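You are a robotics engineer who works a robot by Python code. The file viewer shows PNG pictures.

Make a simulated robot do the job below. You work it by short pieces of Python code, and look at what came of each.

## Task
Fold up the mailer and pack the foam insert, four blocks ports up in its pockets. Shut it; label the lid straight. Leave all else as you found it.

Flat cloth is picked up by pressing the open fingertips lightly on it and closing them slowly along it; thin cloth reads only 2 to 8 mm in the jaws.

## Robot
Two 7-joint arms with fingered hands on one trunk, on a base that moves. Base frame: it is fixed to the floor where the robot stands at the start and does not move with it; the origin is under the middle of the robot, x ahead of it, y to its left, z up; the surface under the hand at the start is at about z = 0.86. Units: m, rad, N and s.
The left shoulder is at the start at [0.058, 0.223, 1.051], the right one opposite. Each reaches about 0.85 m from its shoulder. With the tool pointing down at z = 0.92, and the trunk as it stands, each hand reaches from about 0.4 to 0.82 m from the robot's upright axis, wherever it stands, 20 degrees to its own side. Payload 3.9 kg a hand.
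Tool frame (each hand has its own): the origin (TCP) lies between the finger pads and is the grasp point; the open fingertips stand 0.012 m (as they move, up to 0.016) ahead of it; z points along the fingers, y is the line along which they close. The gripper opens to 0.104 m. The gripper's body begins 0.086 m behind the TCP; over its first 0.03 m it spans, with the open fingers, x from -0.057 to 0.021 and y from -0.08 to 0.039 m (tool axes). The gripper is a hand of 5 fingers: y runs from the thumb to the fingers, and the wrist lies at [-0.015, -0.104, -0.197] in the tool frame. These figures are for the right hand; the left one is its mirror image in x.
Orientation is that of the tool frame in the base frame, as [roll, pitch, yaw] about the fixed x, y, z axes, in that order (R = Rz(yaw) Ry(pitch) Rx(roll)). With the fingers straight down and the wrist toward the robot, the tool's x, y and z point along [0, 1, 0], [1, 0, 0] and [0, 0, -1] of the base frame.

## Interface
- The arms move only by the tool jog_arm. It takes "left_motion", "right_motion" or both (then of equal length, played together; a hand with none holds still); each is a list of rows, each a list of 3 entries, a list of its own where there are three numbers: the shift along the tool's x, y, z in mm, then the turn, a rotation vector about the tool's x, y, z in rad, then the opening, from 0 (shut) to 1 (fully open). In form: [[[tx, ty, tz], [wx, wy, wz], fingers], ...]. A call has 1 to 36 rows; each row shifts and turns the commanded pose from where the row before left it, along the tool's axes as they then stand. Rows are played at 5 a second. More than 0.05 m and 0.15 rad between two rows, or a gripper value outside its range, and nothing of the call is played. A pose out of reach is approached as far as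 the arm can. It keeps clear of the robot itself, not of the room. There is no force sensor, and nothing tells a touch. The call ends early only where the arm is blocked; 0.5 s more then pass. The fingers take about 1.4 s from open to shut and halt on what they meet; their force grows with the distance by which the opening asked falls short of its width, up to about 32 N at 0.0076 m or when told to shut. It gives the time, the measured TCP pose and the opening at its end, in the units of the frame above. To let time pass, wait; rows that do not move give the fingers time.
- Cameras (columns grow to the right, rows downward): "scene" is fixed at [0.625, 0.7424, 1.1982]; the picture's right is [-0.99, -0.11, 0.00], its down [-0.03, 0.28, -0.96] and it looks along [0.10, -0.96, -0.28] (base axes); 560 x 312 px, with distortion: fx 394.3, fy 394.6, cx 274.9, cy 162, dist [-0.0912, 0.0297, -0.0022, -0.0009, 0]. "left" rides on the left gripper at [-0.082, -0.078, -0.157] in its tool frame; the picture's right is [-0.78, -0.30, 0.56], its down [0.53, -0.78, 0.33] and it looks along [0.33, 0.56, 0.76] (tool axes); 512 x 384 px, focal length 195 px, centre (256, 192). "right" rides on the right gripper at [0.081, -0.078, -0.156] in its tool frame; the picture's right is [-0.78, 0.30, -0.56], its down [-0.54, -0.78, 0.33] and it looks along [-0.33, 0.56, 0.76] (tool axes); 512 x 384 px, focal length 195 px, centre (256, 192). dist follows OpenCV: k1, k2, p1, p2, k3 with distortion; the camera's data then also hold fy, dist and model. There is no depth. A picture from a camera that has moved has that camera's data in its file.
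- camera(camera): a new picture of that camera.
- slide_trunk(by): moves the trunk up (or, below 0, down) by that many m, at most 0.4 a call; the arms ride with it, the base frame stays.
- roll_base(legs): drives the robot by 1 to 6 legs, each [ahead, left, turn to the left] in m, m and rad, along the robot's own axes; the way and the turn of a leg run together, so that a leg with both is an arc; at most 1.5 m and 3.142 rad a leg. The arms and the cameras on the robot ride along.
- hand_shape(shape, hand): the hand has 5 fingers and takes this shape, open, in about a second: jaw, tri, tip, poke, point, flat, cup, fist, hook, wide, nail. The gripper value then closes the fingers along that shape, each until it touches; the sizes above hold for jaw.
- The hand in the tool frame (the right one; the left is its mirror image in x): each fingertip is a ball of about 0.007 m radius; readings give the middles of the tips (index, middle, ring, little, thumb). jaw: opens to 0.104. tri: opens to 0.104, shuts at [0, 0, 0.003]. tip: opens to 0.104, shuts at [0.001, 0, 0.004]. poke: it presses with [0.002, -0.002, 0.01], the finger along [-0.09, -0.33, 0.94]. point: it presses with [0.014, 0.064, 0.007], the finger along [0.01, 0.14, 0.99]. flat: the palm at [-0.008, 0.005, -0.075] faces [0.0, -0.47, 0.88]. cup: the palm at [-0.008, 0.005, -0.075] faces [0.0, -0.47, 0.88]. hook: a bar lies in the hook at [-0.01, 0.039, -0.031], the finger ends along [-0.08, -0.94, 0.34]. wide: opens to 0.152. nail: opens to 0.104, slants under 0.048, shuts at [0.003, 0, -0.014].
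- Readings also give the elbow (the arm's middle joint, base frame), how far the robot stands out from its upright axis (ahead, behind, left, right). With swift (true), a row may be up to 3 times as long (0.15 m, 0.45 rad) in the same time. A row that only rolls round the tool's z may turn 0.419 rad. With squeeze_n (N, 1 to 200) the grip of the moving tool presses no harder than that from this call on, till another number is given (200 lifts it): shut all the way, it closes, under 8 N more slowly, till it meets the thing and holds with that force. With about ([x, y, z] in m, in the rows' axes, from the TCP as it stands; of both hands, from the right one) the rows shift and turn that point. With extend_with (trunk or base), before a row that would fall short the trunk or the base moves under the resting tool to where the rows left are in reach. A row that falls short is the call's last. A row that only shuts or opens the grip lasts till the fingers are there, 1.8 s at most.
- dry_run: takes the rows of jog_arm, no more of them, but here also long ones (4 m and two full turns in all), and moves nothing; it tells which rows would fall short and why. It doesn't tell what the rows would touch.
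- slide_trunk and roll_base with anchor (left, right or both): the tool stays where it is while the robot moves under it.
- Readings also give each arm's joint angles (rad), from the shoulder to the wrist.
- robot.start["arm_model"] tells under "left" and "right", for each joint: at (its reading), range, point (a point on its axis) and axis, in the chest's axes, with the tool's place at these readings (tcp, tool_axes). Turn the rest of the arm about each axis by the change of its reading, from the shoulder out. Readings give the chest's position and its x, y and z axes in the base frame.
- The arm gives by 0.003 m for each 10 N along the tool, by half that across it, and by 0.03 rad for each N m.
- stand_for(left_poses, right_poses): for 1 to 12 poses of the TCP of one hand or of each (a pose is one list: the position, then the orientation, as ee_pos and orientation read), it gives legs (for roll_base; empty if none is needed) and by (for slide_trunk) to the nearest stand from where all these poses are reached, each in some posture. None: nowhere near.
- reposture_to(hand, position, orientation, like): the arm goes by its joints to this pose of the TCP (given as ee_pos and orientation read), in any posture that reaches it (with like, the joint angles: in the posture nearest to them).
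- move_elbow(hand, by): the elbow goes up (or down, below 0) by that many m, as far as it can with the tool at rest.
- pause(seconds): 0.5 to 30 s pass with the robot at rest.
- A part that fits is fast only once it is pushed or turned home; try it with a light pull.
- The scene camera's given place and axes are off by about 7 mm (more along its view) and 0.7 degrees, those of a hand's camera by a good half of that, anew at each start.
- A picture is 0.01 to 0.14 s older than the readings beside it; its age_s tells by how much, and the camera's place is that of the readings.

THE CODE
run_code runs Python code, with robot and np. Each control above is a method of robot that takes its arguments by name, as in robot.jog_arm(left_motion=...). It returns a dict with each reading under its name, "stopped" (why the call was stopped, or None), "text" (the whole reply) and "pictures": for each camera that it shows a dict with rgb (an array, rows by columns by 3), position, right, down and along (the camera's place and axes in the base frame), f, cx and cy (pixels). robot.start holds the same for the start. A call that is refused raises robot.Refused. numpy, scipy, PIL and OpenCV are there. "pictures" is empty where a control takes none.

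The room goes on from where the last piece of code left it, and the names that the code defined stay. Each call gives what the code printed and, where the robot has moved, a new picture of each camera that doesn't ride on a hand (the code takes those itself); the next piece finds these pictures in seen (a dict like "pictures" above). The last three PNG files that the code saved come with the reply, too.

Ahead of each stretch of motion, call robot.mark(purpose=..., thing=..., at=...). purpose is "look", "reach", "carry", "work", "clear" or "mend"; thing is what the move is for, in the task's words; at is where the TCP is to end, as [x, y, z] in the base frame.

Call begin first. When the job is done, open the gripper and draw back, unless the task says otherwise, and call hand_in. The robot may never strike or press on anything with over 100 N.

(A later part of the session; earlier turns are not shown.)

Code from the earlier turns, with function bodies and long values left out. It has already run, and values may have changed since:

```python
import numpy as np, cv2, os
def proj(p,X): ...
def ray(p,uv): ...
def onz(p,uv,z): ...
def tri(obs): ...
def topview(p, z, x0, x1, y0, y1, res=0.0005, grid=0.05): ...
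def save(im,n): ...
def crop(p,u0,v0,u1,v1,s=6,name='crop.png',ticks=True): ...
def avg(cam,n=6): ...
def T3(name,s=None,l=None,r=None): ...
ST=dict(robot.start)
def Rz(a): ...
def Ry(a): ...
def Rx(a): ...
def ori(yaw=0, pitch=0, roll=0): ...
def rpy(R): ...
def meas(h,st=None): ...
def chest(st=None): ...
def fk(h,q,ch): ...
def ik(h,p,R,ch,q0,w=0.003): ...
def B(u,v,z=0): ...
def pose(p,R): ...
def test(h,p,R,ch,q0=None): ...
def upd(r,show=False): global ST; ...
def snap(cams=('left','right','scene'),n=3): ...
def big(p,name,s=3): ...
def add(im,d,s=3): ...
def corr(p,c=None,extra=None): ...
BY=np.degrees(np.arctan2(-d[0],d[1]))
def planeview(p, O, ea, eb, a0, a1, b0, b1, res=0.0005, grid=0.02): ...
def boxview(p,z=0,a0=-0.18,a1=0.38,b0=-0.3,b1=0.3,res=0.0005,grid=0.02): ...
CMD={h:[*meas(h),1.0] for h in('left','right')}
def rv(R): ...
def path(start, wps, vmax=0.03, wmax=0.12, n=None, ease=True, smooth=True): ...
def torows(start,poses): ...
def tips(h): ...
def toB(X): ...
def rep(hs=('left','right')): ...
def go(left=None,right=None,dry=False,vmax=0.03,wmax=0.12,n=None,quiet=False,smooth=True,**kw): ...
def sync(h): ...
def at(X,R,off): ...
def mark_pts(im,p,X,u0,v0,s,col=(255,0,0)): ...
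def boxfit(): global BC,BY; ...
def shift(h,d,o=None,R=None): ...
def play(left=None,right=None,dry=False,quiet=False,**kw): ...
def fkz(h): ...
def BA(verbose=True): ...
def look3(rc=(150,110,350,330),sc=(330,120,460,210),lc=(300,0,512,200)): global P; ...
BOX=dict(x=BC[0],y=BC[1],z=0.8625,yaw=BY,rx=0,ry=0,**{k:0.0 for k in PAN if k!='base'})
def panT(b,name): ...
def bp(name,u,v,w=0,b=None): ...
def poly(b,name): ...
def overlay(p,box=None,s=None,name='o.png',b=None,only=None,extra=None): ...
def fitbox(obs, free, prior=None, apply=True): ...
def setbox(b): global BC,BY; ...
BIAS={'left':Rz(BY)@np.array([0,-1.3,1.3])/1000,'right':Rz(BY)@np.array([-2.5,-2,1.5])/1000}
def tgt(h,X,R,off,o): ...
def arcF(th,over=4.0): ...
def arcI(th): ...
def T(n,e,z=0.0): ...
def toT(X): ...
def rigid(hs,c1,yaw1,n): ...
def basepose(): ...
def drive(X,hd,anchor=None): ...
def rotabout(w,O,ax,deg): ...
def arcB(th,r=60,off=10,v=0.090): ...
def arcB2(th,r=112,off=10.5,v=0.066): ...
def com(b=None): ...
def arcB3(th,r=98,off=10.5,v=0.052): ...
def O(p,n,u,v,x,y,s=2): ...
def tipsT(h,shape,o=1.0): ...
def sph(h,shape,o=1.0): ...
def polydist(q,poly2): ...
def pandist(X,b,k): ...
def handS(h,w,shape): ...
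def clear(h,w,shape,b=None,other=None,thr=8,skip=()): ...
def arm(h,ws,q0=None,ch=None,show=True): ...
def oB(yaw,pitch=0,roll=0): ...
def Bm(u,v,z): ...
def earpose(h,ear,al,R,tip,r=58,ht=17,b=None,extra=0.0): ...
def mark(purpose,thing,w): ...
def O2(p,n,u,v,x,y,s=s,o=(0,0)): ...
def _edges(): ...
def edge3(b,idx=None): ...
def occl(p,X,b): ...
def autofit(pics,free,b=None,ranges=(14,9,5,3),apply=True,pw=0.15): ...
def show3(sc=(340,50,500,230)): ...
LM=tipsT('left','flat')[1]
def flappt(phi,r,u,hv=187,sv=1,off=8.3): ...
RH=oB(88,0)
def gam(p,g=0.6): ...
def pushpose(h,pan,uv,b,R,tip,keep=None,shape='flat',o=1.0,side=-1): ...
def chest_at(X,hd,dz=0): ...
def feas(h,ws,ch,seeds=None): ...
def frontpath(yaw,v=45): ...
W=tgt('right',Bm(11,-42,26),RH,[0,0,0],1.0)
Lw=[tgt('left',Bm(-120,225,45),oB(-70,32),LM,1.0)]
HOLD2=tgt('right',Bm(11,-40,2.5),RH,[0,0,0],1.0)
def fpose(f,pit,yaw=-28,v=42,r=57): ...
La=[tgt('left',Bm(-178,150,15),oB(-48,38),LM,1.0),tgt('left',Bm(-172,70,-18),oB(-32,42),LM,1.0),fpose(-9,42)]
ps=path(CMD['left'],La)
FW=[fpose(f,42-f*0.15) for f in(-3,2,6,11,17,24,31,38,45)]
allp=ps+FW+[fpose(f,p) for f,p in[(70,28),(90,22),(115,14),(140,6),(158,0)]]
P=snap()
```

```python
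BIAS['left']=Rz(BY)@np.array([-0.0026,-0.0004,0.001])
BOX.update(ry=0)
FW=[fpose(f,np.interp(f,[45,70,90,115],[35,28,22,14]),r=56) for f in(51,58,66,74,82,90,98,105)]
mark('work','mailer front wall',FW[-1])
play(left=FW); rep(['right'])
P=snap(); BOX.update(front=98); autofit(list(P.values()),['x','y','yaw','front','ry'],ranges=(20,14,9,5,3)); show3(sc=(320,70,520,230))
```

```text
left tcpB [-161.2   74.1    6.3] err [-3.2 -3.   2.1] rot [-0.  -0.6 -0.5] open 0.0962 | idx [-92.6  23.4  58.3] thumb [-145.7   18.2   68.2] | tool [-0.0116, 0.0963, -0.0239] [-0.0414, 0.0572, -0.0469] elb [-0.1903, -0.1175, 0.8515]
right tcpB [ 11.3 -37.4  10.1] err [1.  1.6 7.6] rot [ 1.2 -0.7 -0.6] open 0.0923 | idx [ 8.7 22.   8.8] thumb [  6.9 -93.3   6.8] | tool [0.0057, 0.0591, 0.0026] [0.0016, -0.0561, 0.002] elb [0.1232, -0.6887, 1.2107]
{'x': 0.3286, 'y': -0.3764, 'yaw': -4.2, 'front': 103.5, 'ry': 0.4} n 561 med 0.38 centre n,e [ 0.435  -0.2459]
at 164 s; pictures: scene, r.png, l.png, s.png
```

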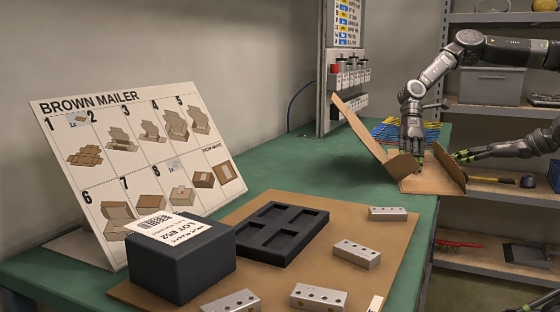

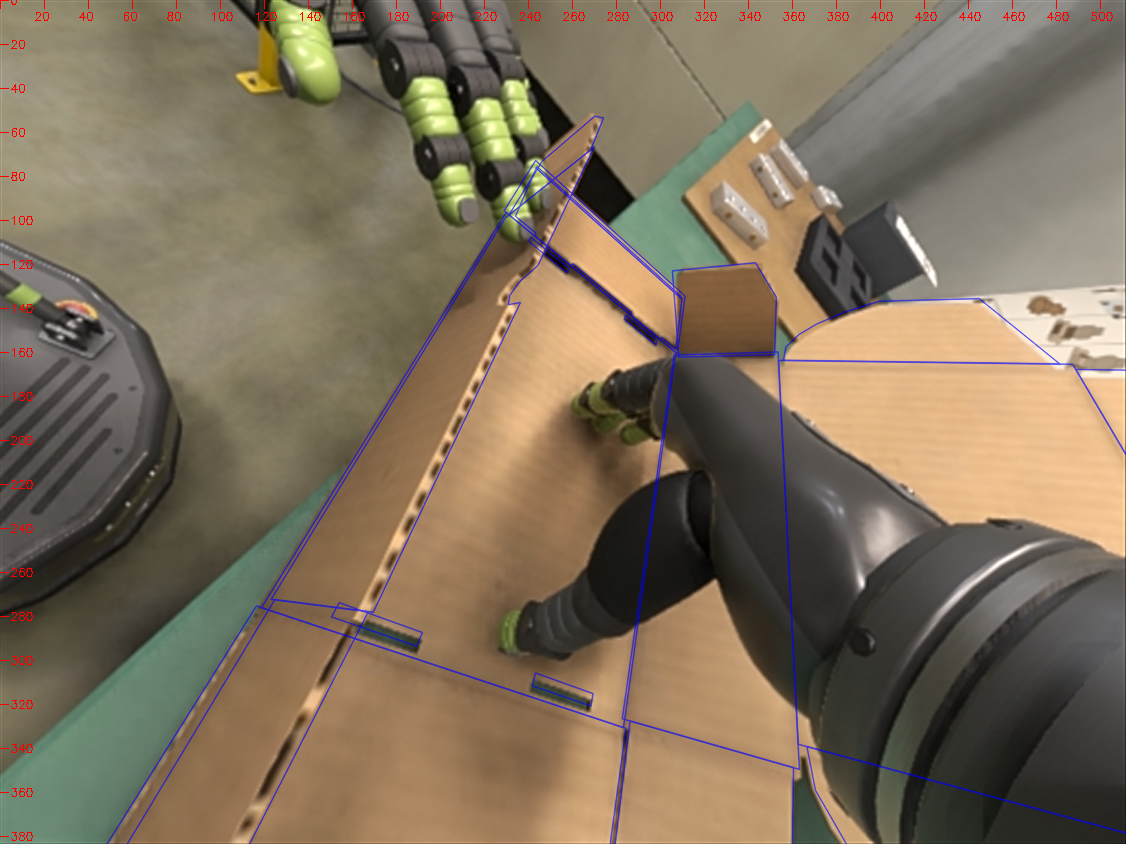

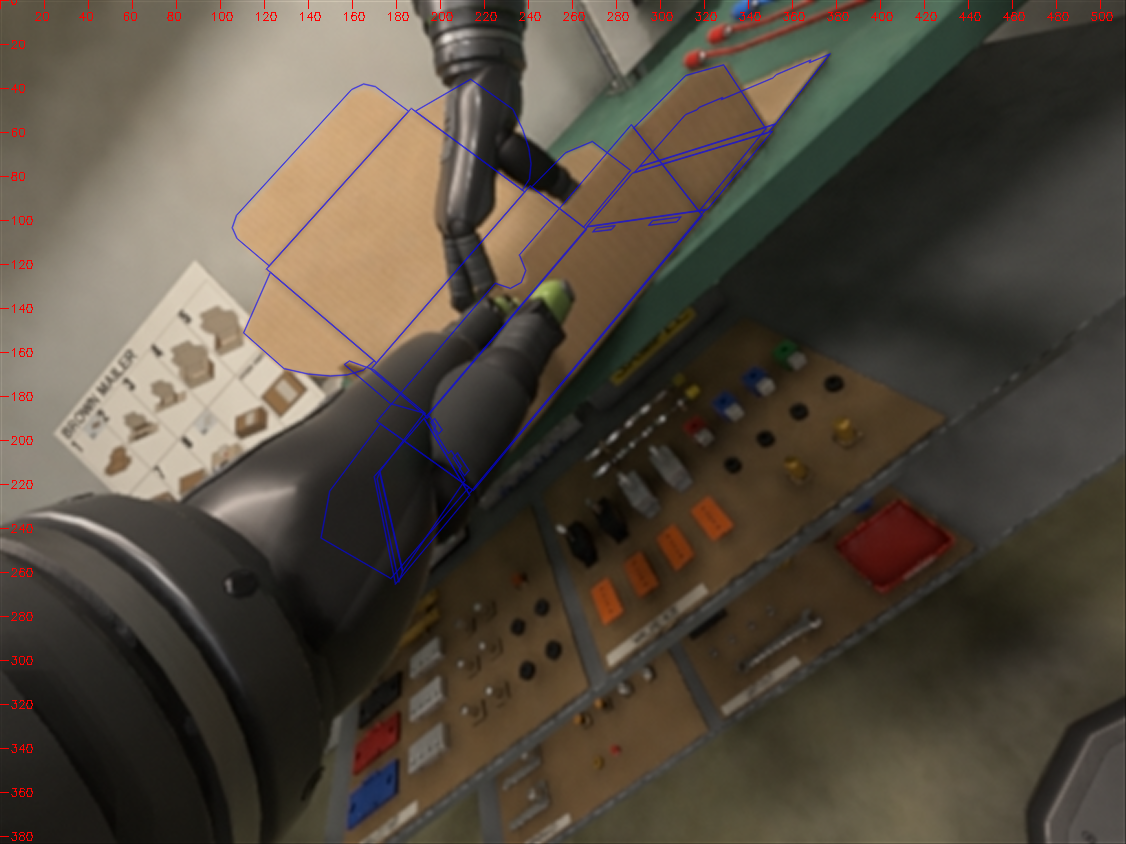

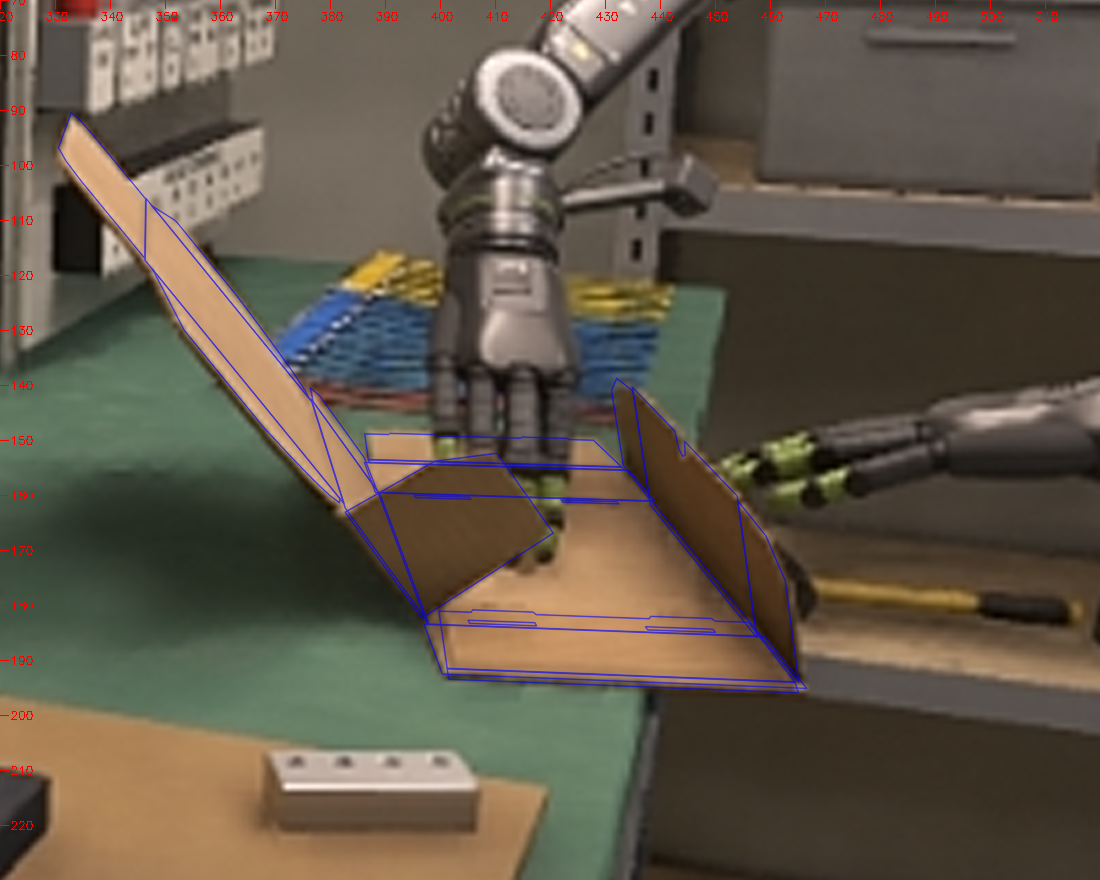

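```python
BOX.update(ry=0)
FW=[fpose(f,np.interp(f,[90,115,140,158],[22,14,6,0]),r=56) for f in(112,120,128,135,141)]
mark('work','mailer front wall',FW[-1])
play(left=FW); rep(['right']); print(ST['left_fingertips'])
P=snap(); BOX.update(front=138); autofit(list(P.values()),['x','y','yaw','front','earFL'],ranges=(14,9,5,3)); show3(sc=(320,70,520,230))
```

```text
left tcpB [-135.4   78.1   17.6] err [-3.5 -2.8  8.3] rot [-1.2 -3.  -0.7] open 0.0962 | idx [-60.9  23.7  55.9] thumb [-112.3   17.6   72.3] | tool [-0.0116, 0.0963, -0.0239] [-0.0414, 0.0572, -0.0469] elb [-0.1018, -0.0812, 0.8663]
right tcpB [ 11.8 -41.5  10.2] err [ 2.1 -0.4  7.7] rot [ 1.3 -0.9 -0.8] open 0.0905 | idx [ 9.  17.8  8.9] thumb [  9.3 -97.3   7.1] | tool [0.0057, 0.0591, 0.0026] [-0.0002, -0.0559, 0.0018] elb [0.1233, -0.6876, 1.2095]
[[-0.0116, 0.0963, -0.0239], [0.0082, 0.1072, -0.0213], [0.0342, 0.1001, -0.0268], [0.0545, 0.0736, -0.0341], [-0.0414, 0.0572, -0.0469]]
{'x': 0.3416, 'y': -0.3831, 'yaw': -6.8, 'front': 118.5, 'earFL': -2.8} n 524 med 0.46 centre n,e [ 0.4495 -0.2479]
at 166 s; pictures: scene, r.png, l.png, s.png
```

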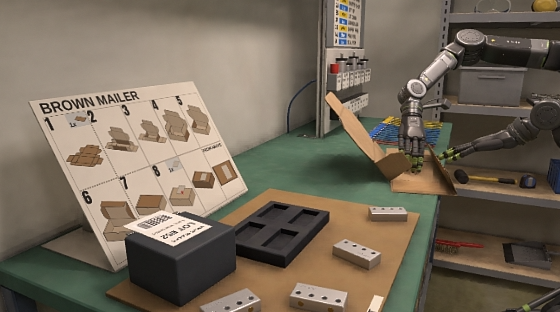

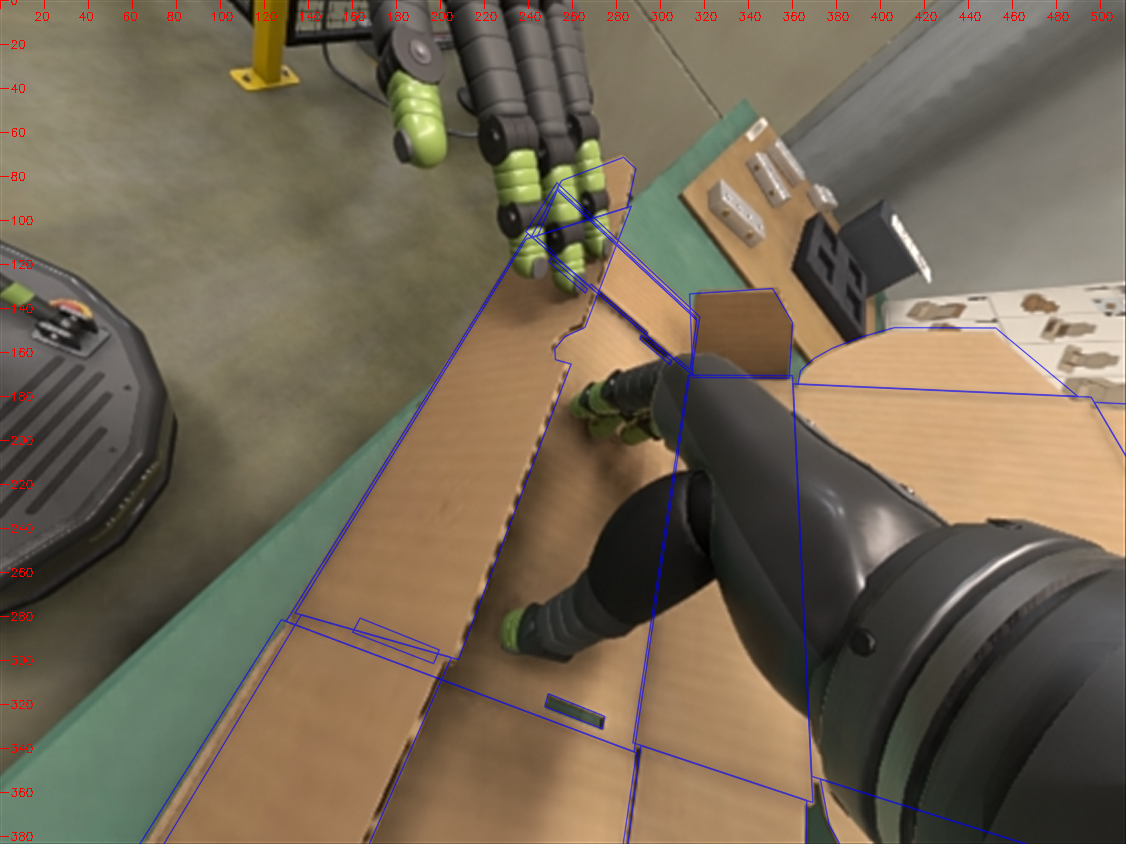

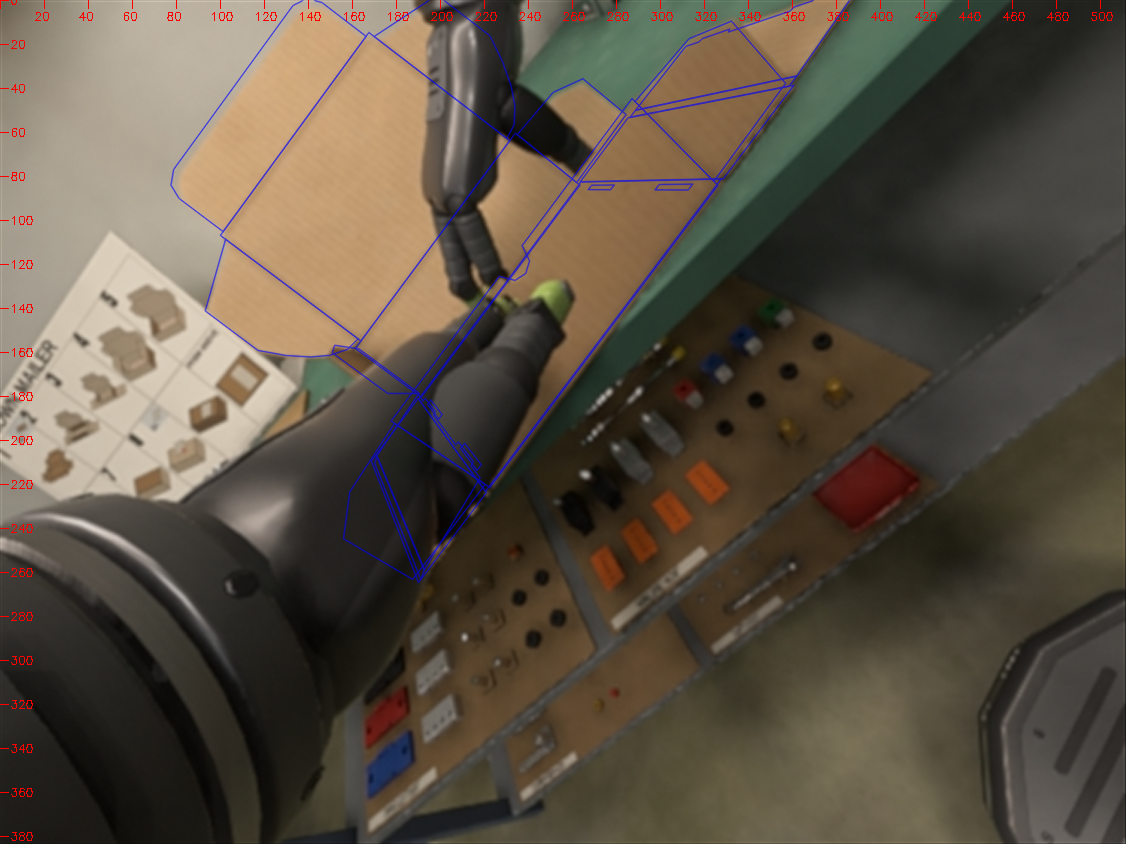

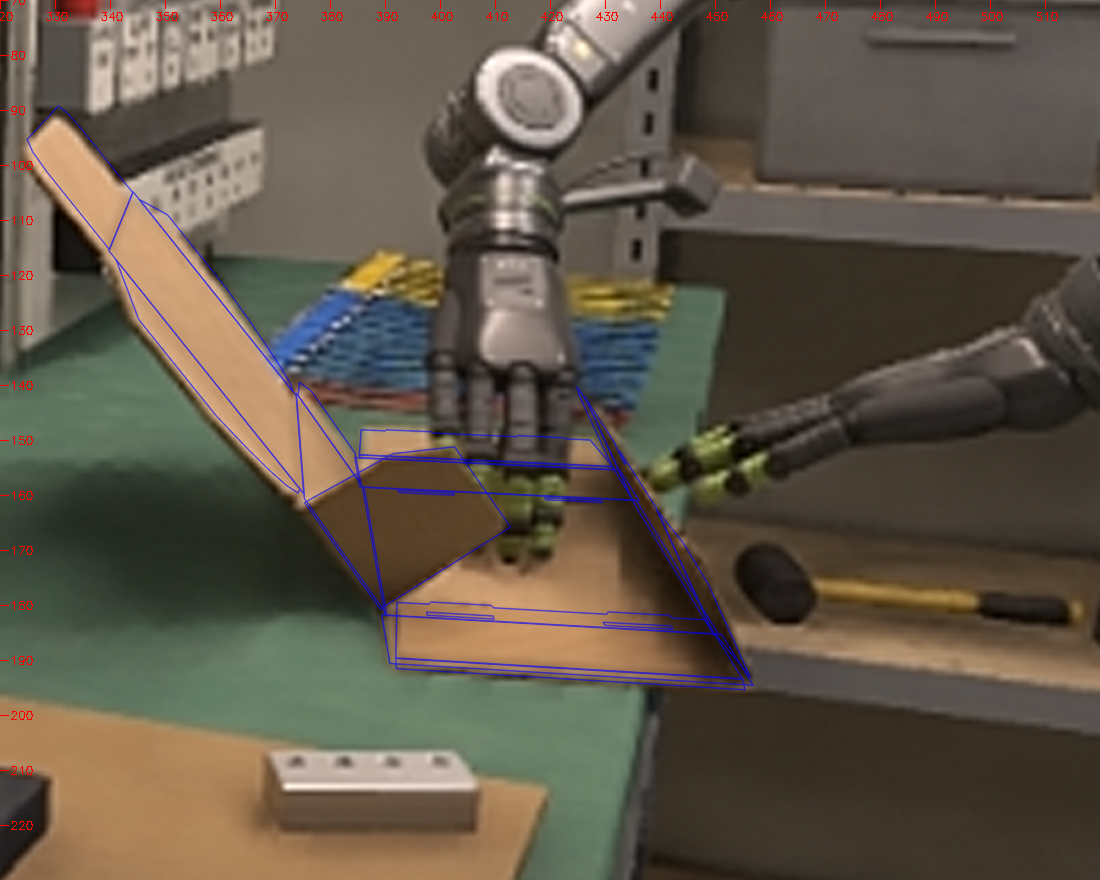

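```python
FW=[fpose(f,np.interp(f,[45,70,90,115,140],[30,26,20,12,8]),r=54) for f in(114,104,90,76,63,52)]
mark('clear','mailer front wall',FW[-1])
play(left=FW); rep(['right'])
BIAS['left']=meas('left')[0]-CMD['left'][0]
P=snap(); BOX.update(front=60,earFL=0); autofit(list(P.values()),['x','y','yaw','front','earFL','back','earBL'],ranges=(14,9,5,3)); show3(sc=(320,70,520,230))
EW=[earpose('left','earBL',al,oB(yaw,4),1,r=58,ht=36)[0] for al,yaw in[(72,-82),(88,-80),(105,-72),(122,-62)]]
La=[tgt('left',Bm(-140,75,75),oB(-38,18),LM,1.0),tgt('left',Bm(-70,150,112),oB(-62,10),LM,1.0),tgt('left',Bm(20,160,90),oB(-80,4),LM,1.0),EW[0]]
ps=path(CMD['left'],La)
for w in ps+EW: print((toB(w[0]+BIAS['left']+w[1]@LM)*1000).round(),clear('left',w,'flat',other=('right',CMD['right'],'jaw')))
for w in EW[1:]: print([min(pandist(handS('left',w,'flat')[0],dict(BOX,stripL=f,inL=0),'inL')-handS('left',w,'flat')[1]*1000).round() for f in(150,130,110,90,70)])
play(left=ps+EW[1:],dry=True)
```

```text
left tcpB [-193.9   69.2  -34.1] err [-0.5 -2.2 -0.1] rot [ 0.  -0.1 -0.3] open 0.0962 | idx [-135.4   24.4   33.4] thumb [-189.4   19.7   34.6] | tool [-0.0116, 0.0963, -0.0239] [-0.0414, 0.0572, -0.0469] elb [-0.2499, -0.0425, 0.8727]
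right tcpB [ -1.1 -36.8  10.1] err [ 1.  -1.3  7.6] rot [ 0.8 -0.7 -0.2] open 0.0926 | idx [-7.2 22.3  8.4] thumb [ -2.1 -92.9   7.2] | tool [0.0057, 0.0591, 0.0026] [0.0014, -0.0562, 0.002] elb [0.1262, -0.6865, 1.212]
{'x': 0.343, 'y': -0.3823, 'yaw': -6.7, 'front': 59.0, 'earFL': 0.2, 'back': 51.9, 'earBL': 90.0} n 587 med 0.33 centre n,e [ 0.4505 -0.2466]
[-119.   41.   37.] ['front:ringT 7']
[-125.   47.   45.] ['front:ringT 7']
[-133.   56.   58.] []
[-138.   68.   70.] []
[-141.   80.   79.] []
[-137.   95.   90.] []
[-125.  113.  100.] []
[-108.  129.  107.] []
[-90. 142. 112.] []
[-72. 150. 112.] []
[-53. 153. 109.] []
[-32. 156. 105.] []
[ -9. 158. 100.] []
[ 11. 160.  94.] []
[ 30. 159.  86.] []
[ 46. 150.  72.] []
[ 54. 143.  63.] []
[ 57. 141.  60.] []
[ 57. 141.  60.] []
[ 53. 125.  63.] ['earBL:midT 2']
[ 53. 108.  63.] ['earBL:mid -6']
[57. 91. 60.] ['earBL:ring -6']
[np.float64(18.0), np.float64(3.0), np.float64(2.0), np.float64(9.0), np.float64(22.0)]
[np.float64(21.0), np.float64(10.0), np.float64(8.0), np.float64(13.0), np.float64(27.0)]
[np.float64(23.0), np.float64(12.0), np.float64(8.0), np.float64(14.0), np.float64(32.0)]
21 rows: ['every row is in reach']
at 170 s; pictures: scene, r.png, l.png, s.png
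```

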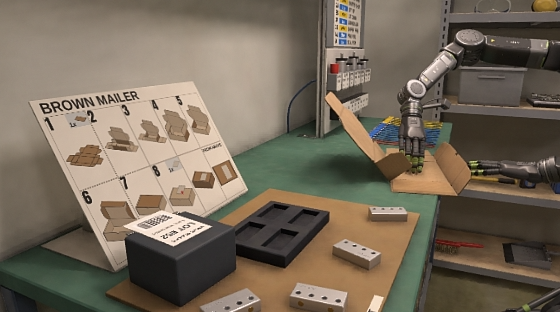

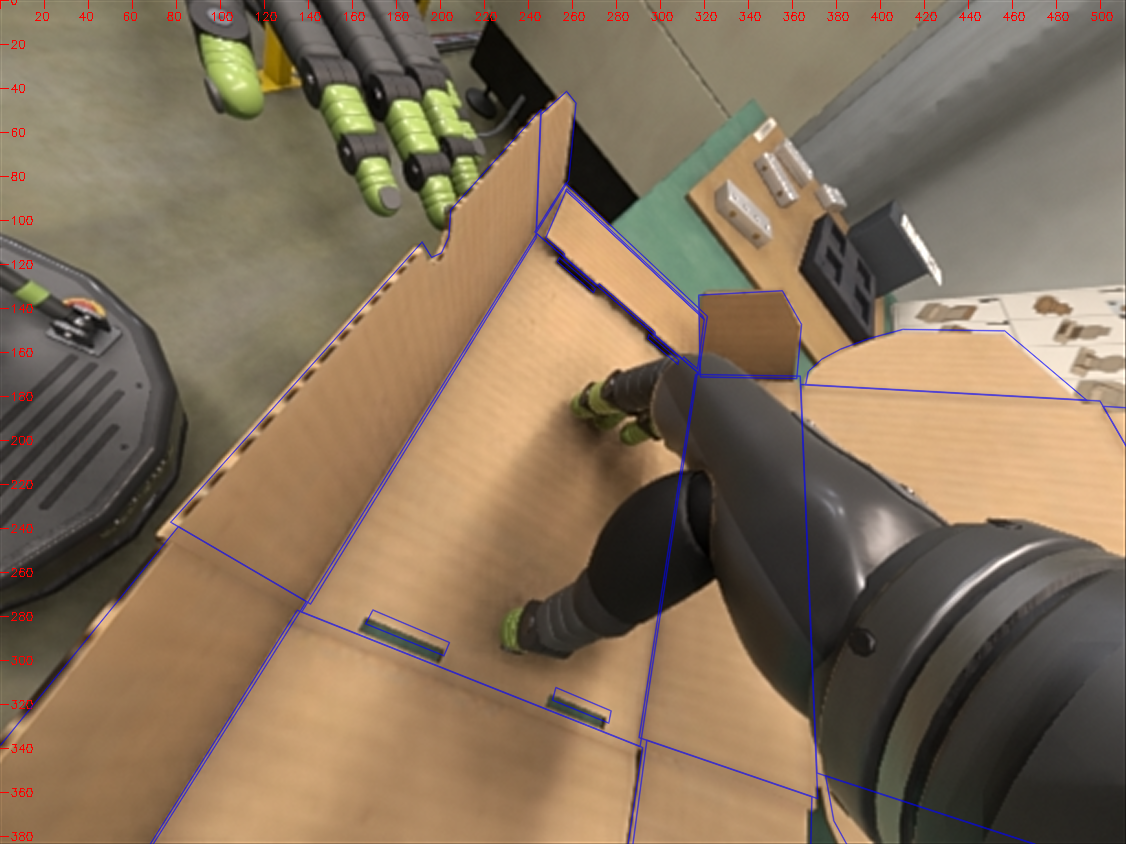

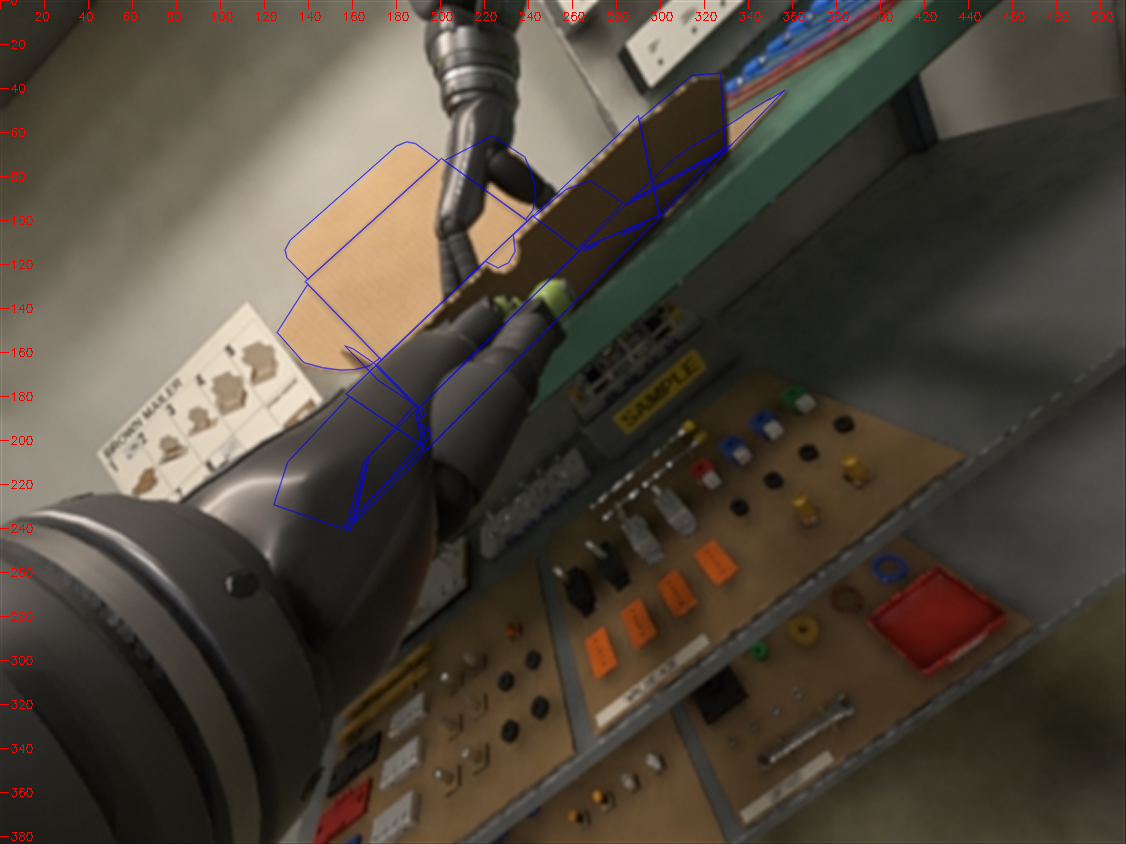

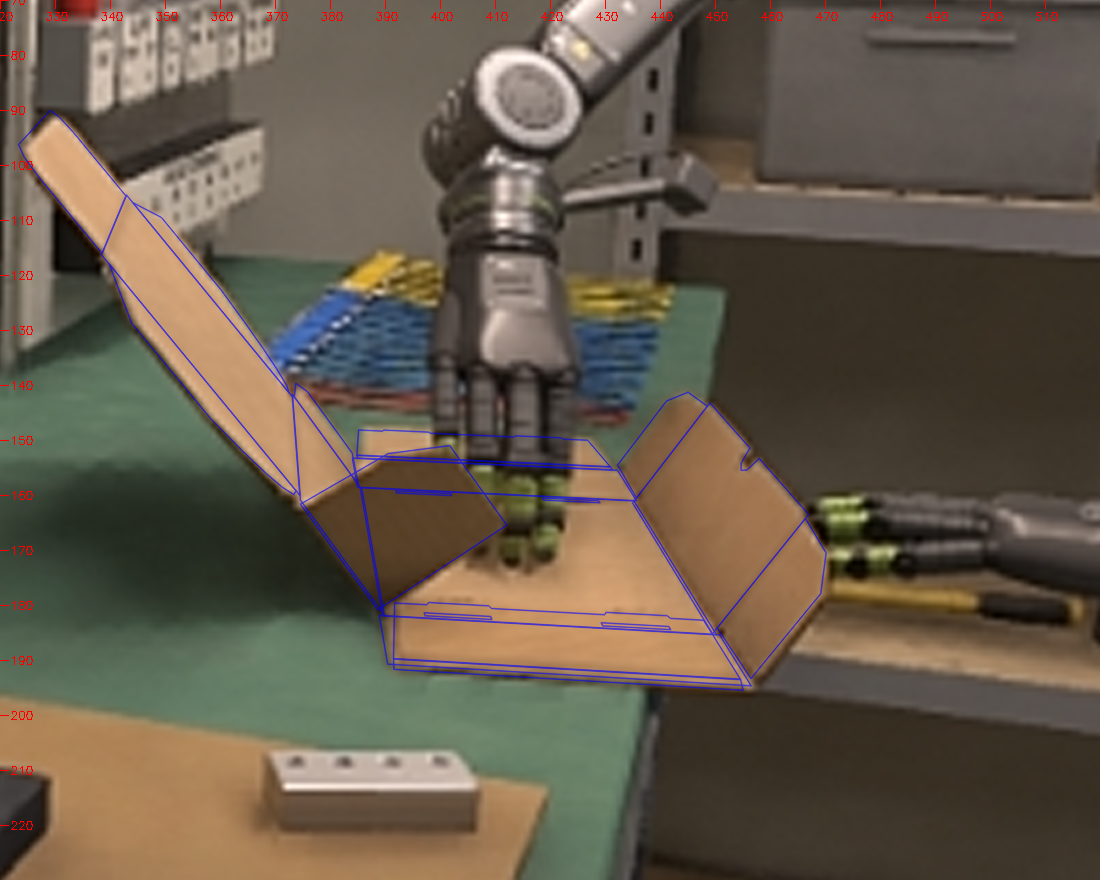

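```python
RH=oB(88,0); BIAS['right']=np.zeros(3)
Rw=[(CMD['right'][0]+[0,0,0.016],CMD['right'][1],1.0),tgt('right',Bm(13,-40,19),RH,[0,0,0],1.0),tgt('right',Bm(13,-40,7),RH,[0,0,0],1.0)]
Lp=path(CMD['left'],La+EW[1:],vmax=0.028)
mark('mend','mailer left inner wall',Lp[-1])
play(left=Lp,right=path(CMD['right'],Rw,n=10))
P=snap(); BOX.update(earBL=120,stripL=90,inL=0); autofit(list(P.values()),['x','y','yaw','stripL','inL','back','earBL'],ranges=(20,14,9,5,3)); show3(sc=(320,70,520,230))
```

```text
left tcpB [ -2.5 179.1  33.4] err [-0.8 -0.9  0.3] rot [ 0.  -0.2 -0.2] open 0.0962 | idx [31.2 90.2 64. ] thumb [-14.2 112.2  84.1] | tool [-0.0116, 0.0963, -0.0239] [-0.0414, 0.0572, -0.0469] elb [0.0534, -0.0091, 1.0012]
right tcpB [ 14.2 -42.4  10.4] err [ 1.2 -2.4  3.4] rot [ 0.8 -0.4 -0. ] open 0.0963 | idx [10.6 16.9  8.7] thumb [  12.1 -102.2    8. ] | tool [0.0057, 0.0591, 0.0026] [0.0, -0.0598, 0.0015] elb [0.1262, -0.6839, 1.2077]
{'x': 0.3429, 'y': -0.3823, 'yaw': -6.6, 'stripL': 90.0, 'inL': 9.3, 'back': 52.1, 'earBL': 123.0} n 546 med 0.29 centre n,e [ 0.4504 -0.2467]
at 176 s; pictures: scene, r.png, l.png, s.png
```

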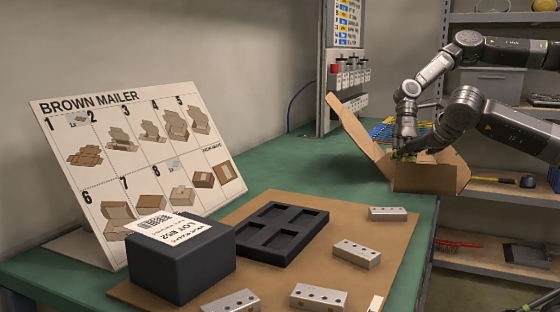

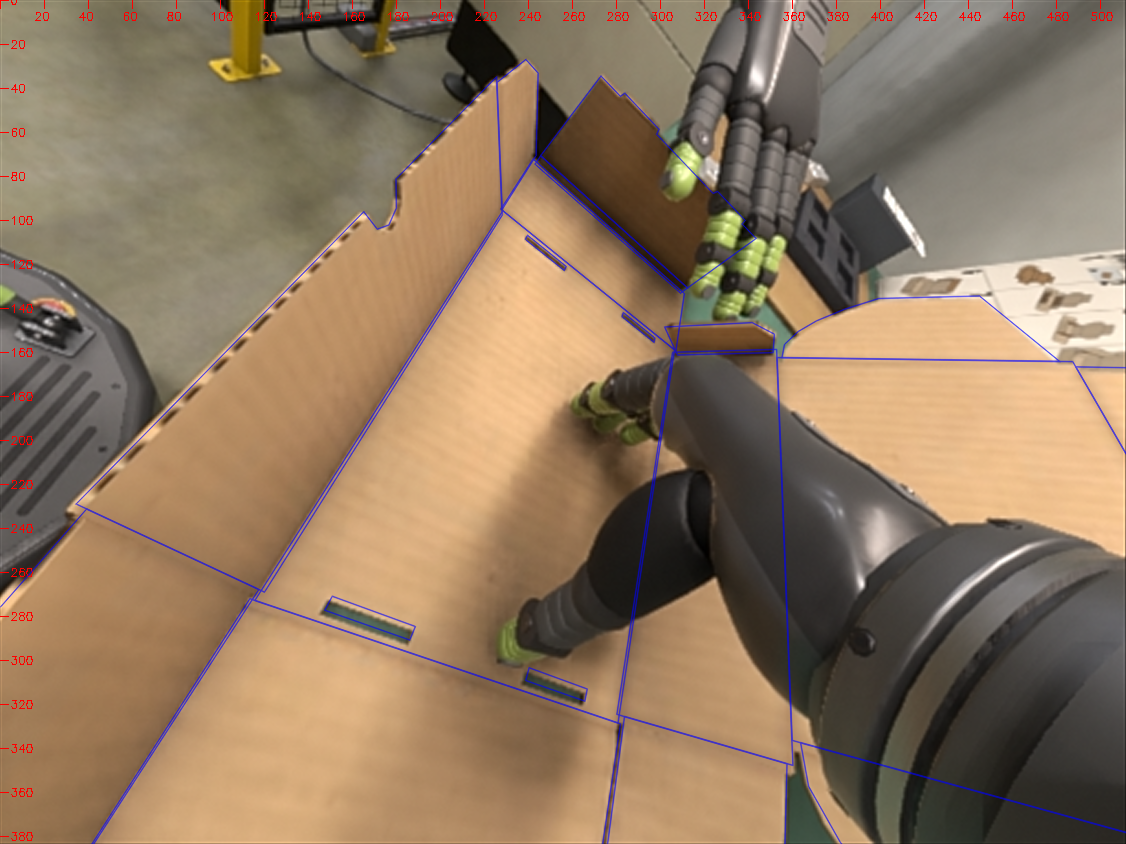

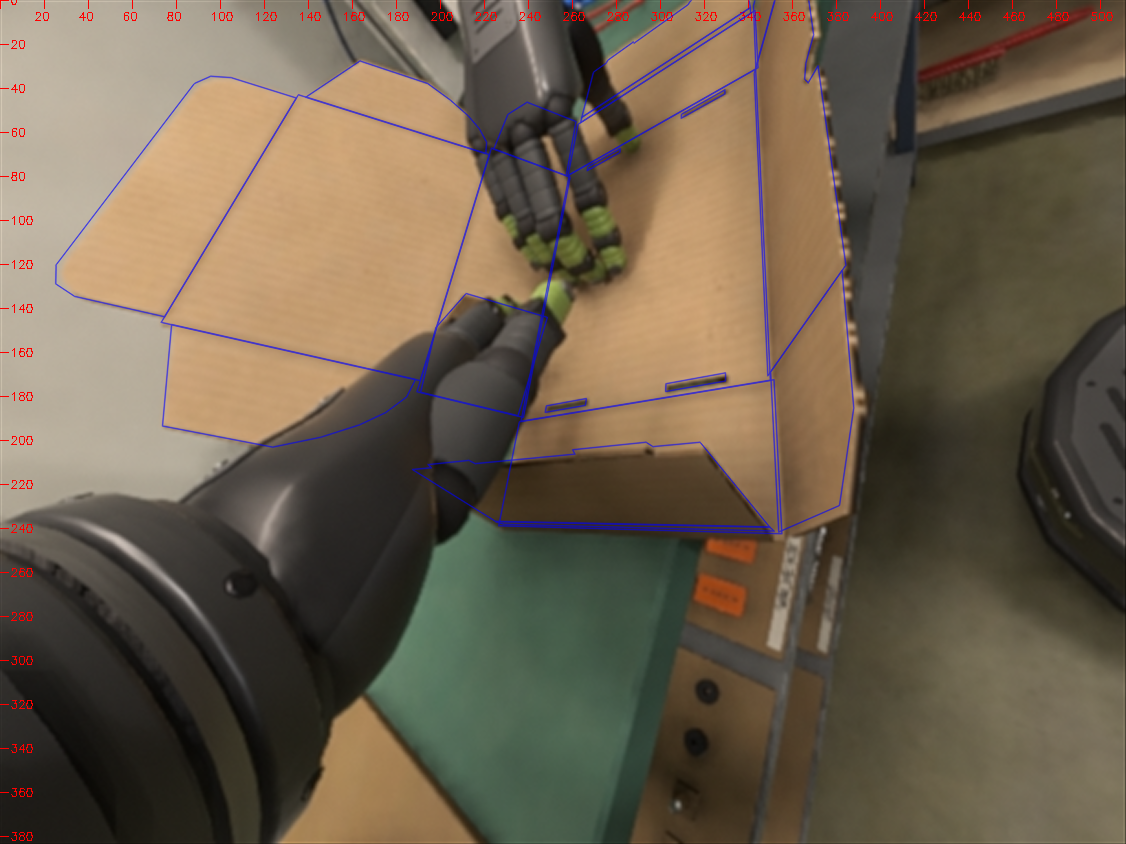

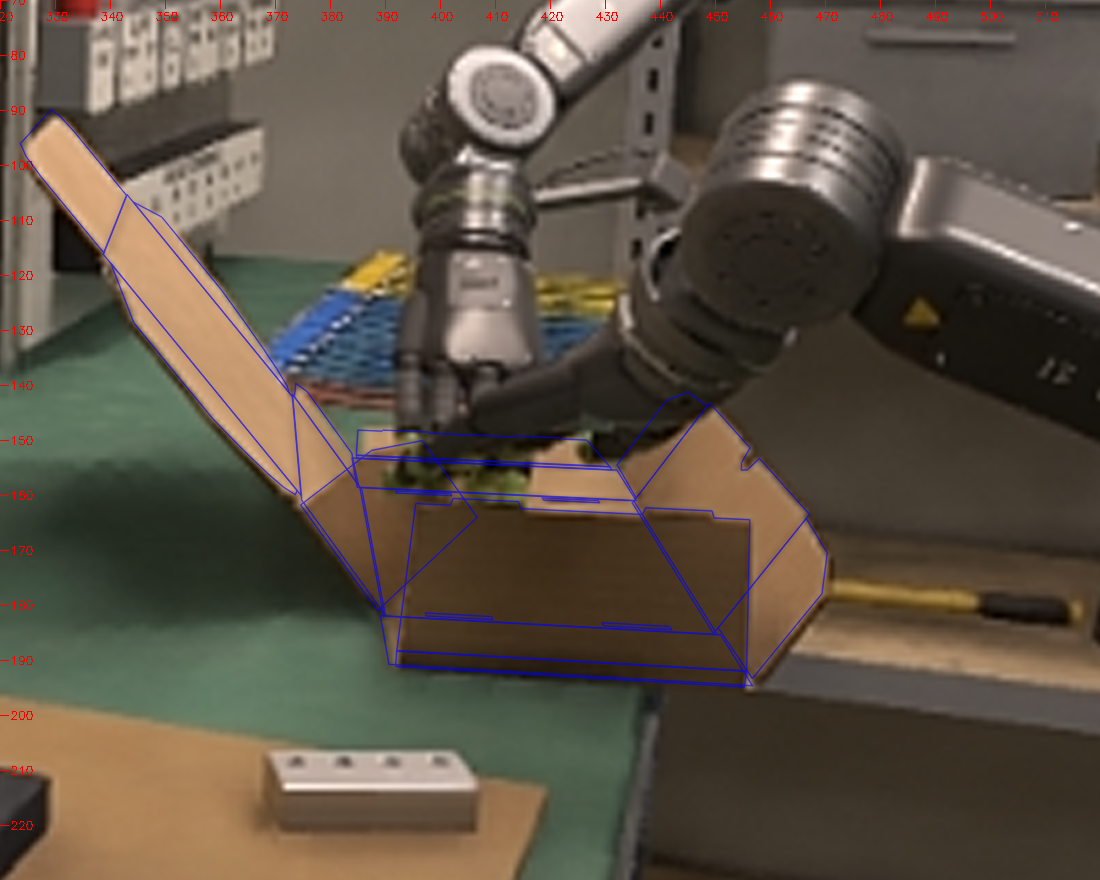

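```python
BOX.update(earBL=89)
def inpose(f,pit,u=5,r=54,yaw=-80): return pushpose('left','inL',(u,187+r),dict(BOX,stripL=f-8,inL=8),oB(yaw,pit),1,side=1)
Lw=[tgt('left',Bm(48,128,66),oB(-72,-3),LM,1.0),tgt('left',Bm(22,152,60),oB(-80,-16),LM,1.0)]+[inpose(f,p) for f,p in[(92,-22),(75,-20),(57,-14),(40,-8)]]
for w in Lw: print((toB(w[0]+BIAS['left']+w[1]@LM)*1000).round(),clear('left',w,'flat'))
HOLD2=tgt('right',Bm(13,-40,3.5),RH,[0,0,0],1.0)
Lp=path(CMD['left'],Lw,vmax=0.02)
Lout=path(Lp[-1],[tgt('left',Bm(-15,205,75),oB(-78,-8),LM,1.0),tgt('left',Bm(-70,200,105),oB(-62,2),LM,1.0)],vmax=0.025)
play(left=Lp+Lout,dry=True)
```

```text
[ 48. 128.  66.] ['earBL:midT 4']
[ 22. 152.  60.] ['inL:ring -3']
[  5. 147.  51.] ['inL:litT -5']
[  5. 182.  56.] ['inL:midT -5']
[  5. 204.  52.] []
[  5. 222.  41.] []
20 rows: ['every row is in reach']
at 178 s; pictures: scene
```

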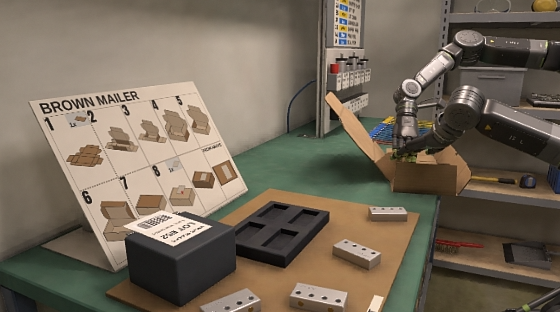

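```python
Lp=path(CMD['left'],[Lw[0],Lw[1],Lw[3],Lw[4],Lw[5]],vmax=0.02)
Lout=path(Lp[-1],[tgt('left',Bm(0,212,68),oB(-78,-8),LM,1.0),tgt('left',Bm(-40,205,102),oB(-68,0),LM,1.0),tgt('left',Bm(-110,150,108),oB(-50,10),LM,1.0)],vmax=0.028)
mark('work','mailer left inner wall',Lp[-1])
play(left=Lp+Lout,right=[HOLD2])
P=snap(); BOX.update(earBL=89,stripL=70,inL=8); autofit(list(P.values()),['x','y','yaw','stripL','back','earBL','front'],ranges=(24,14,9,5,3)); show3(sc=(320,70,520,230))
```

```text
left tcpB [-184.4  220.    71.5] err [-1.6 -2.   1.3] rot [ 0.  -0.1 -0.4] open 0.0962 | idx [-135.7  142.7  111.8] thumb [-185.8  156.5  127.6] | tool [-0.0116, 0.0963, -0.0239] [-0.0414, 0.0572, -0.0469] elb [-0.122, 0.1217, 0.9962]
right tcpB [ 14.5 -39.6  10.2] err [1.5 0.4 6.7] rot [ 1.1 -0.6 -0.2] open 0.092 | idx [11.2 19.7  8.8] thumb [ 12.4 -95.9   7.9] | tool [0.0057, 0.0591, 0.0026] [-0.0001, -0.0563, 0.0011] elb [0.1277, -0.6864, 1.2048]
{'x': 0.344, 'y': -0.3829, 'yaw': -6.6, 'stripL': 65.1, 'back': 52.2, 'earBL': 88.5, 'front': 59.0} n 613 med 0.31 centre n,e [ 0.4517 -0.2469]
at 184 s; pictures: scene, r.png, l.png, s.png
```

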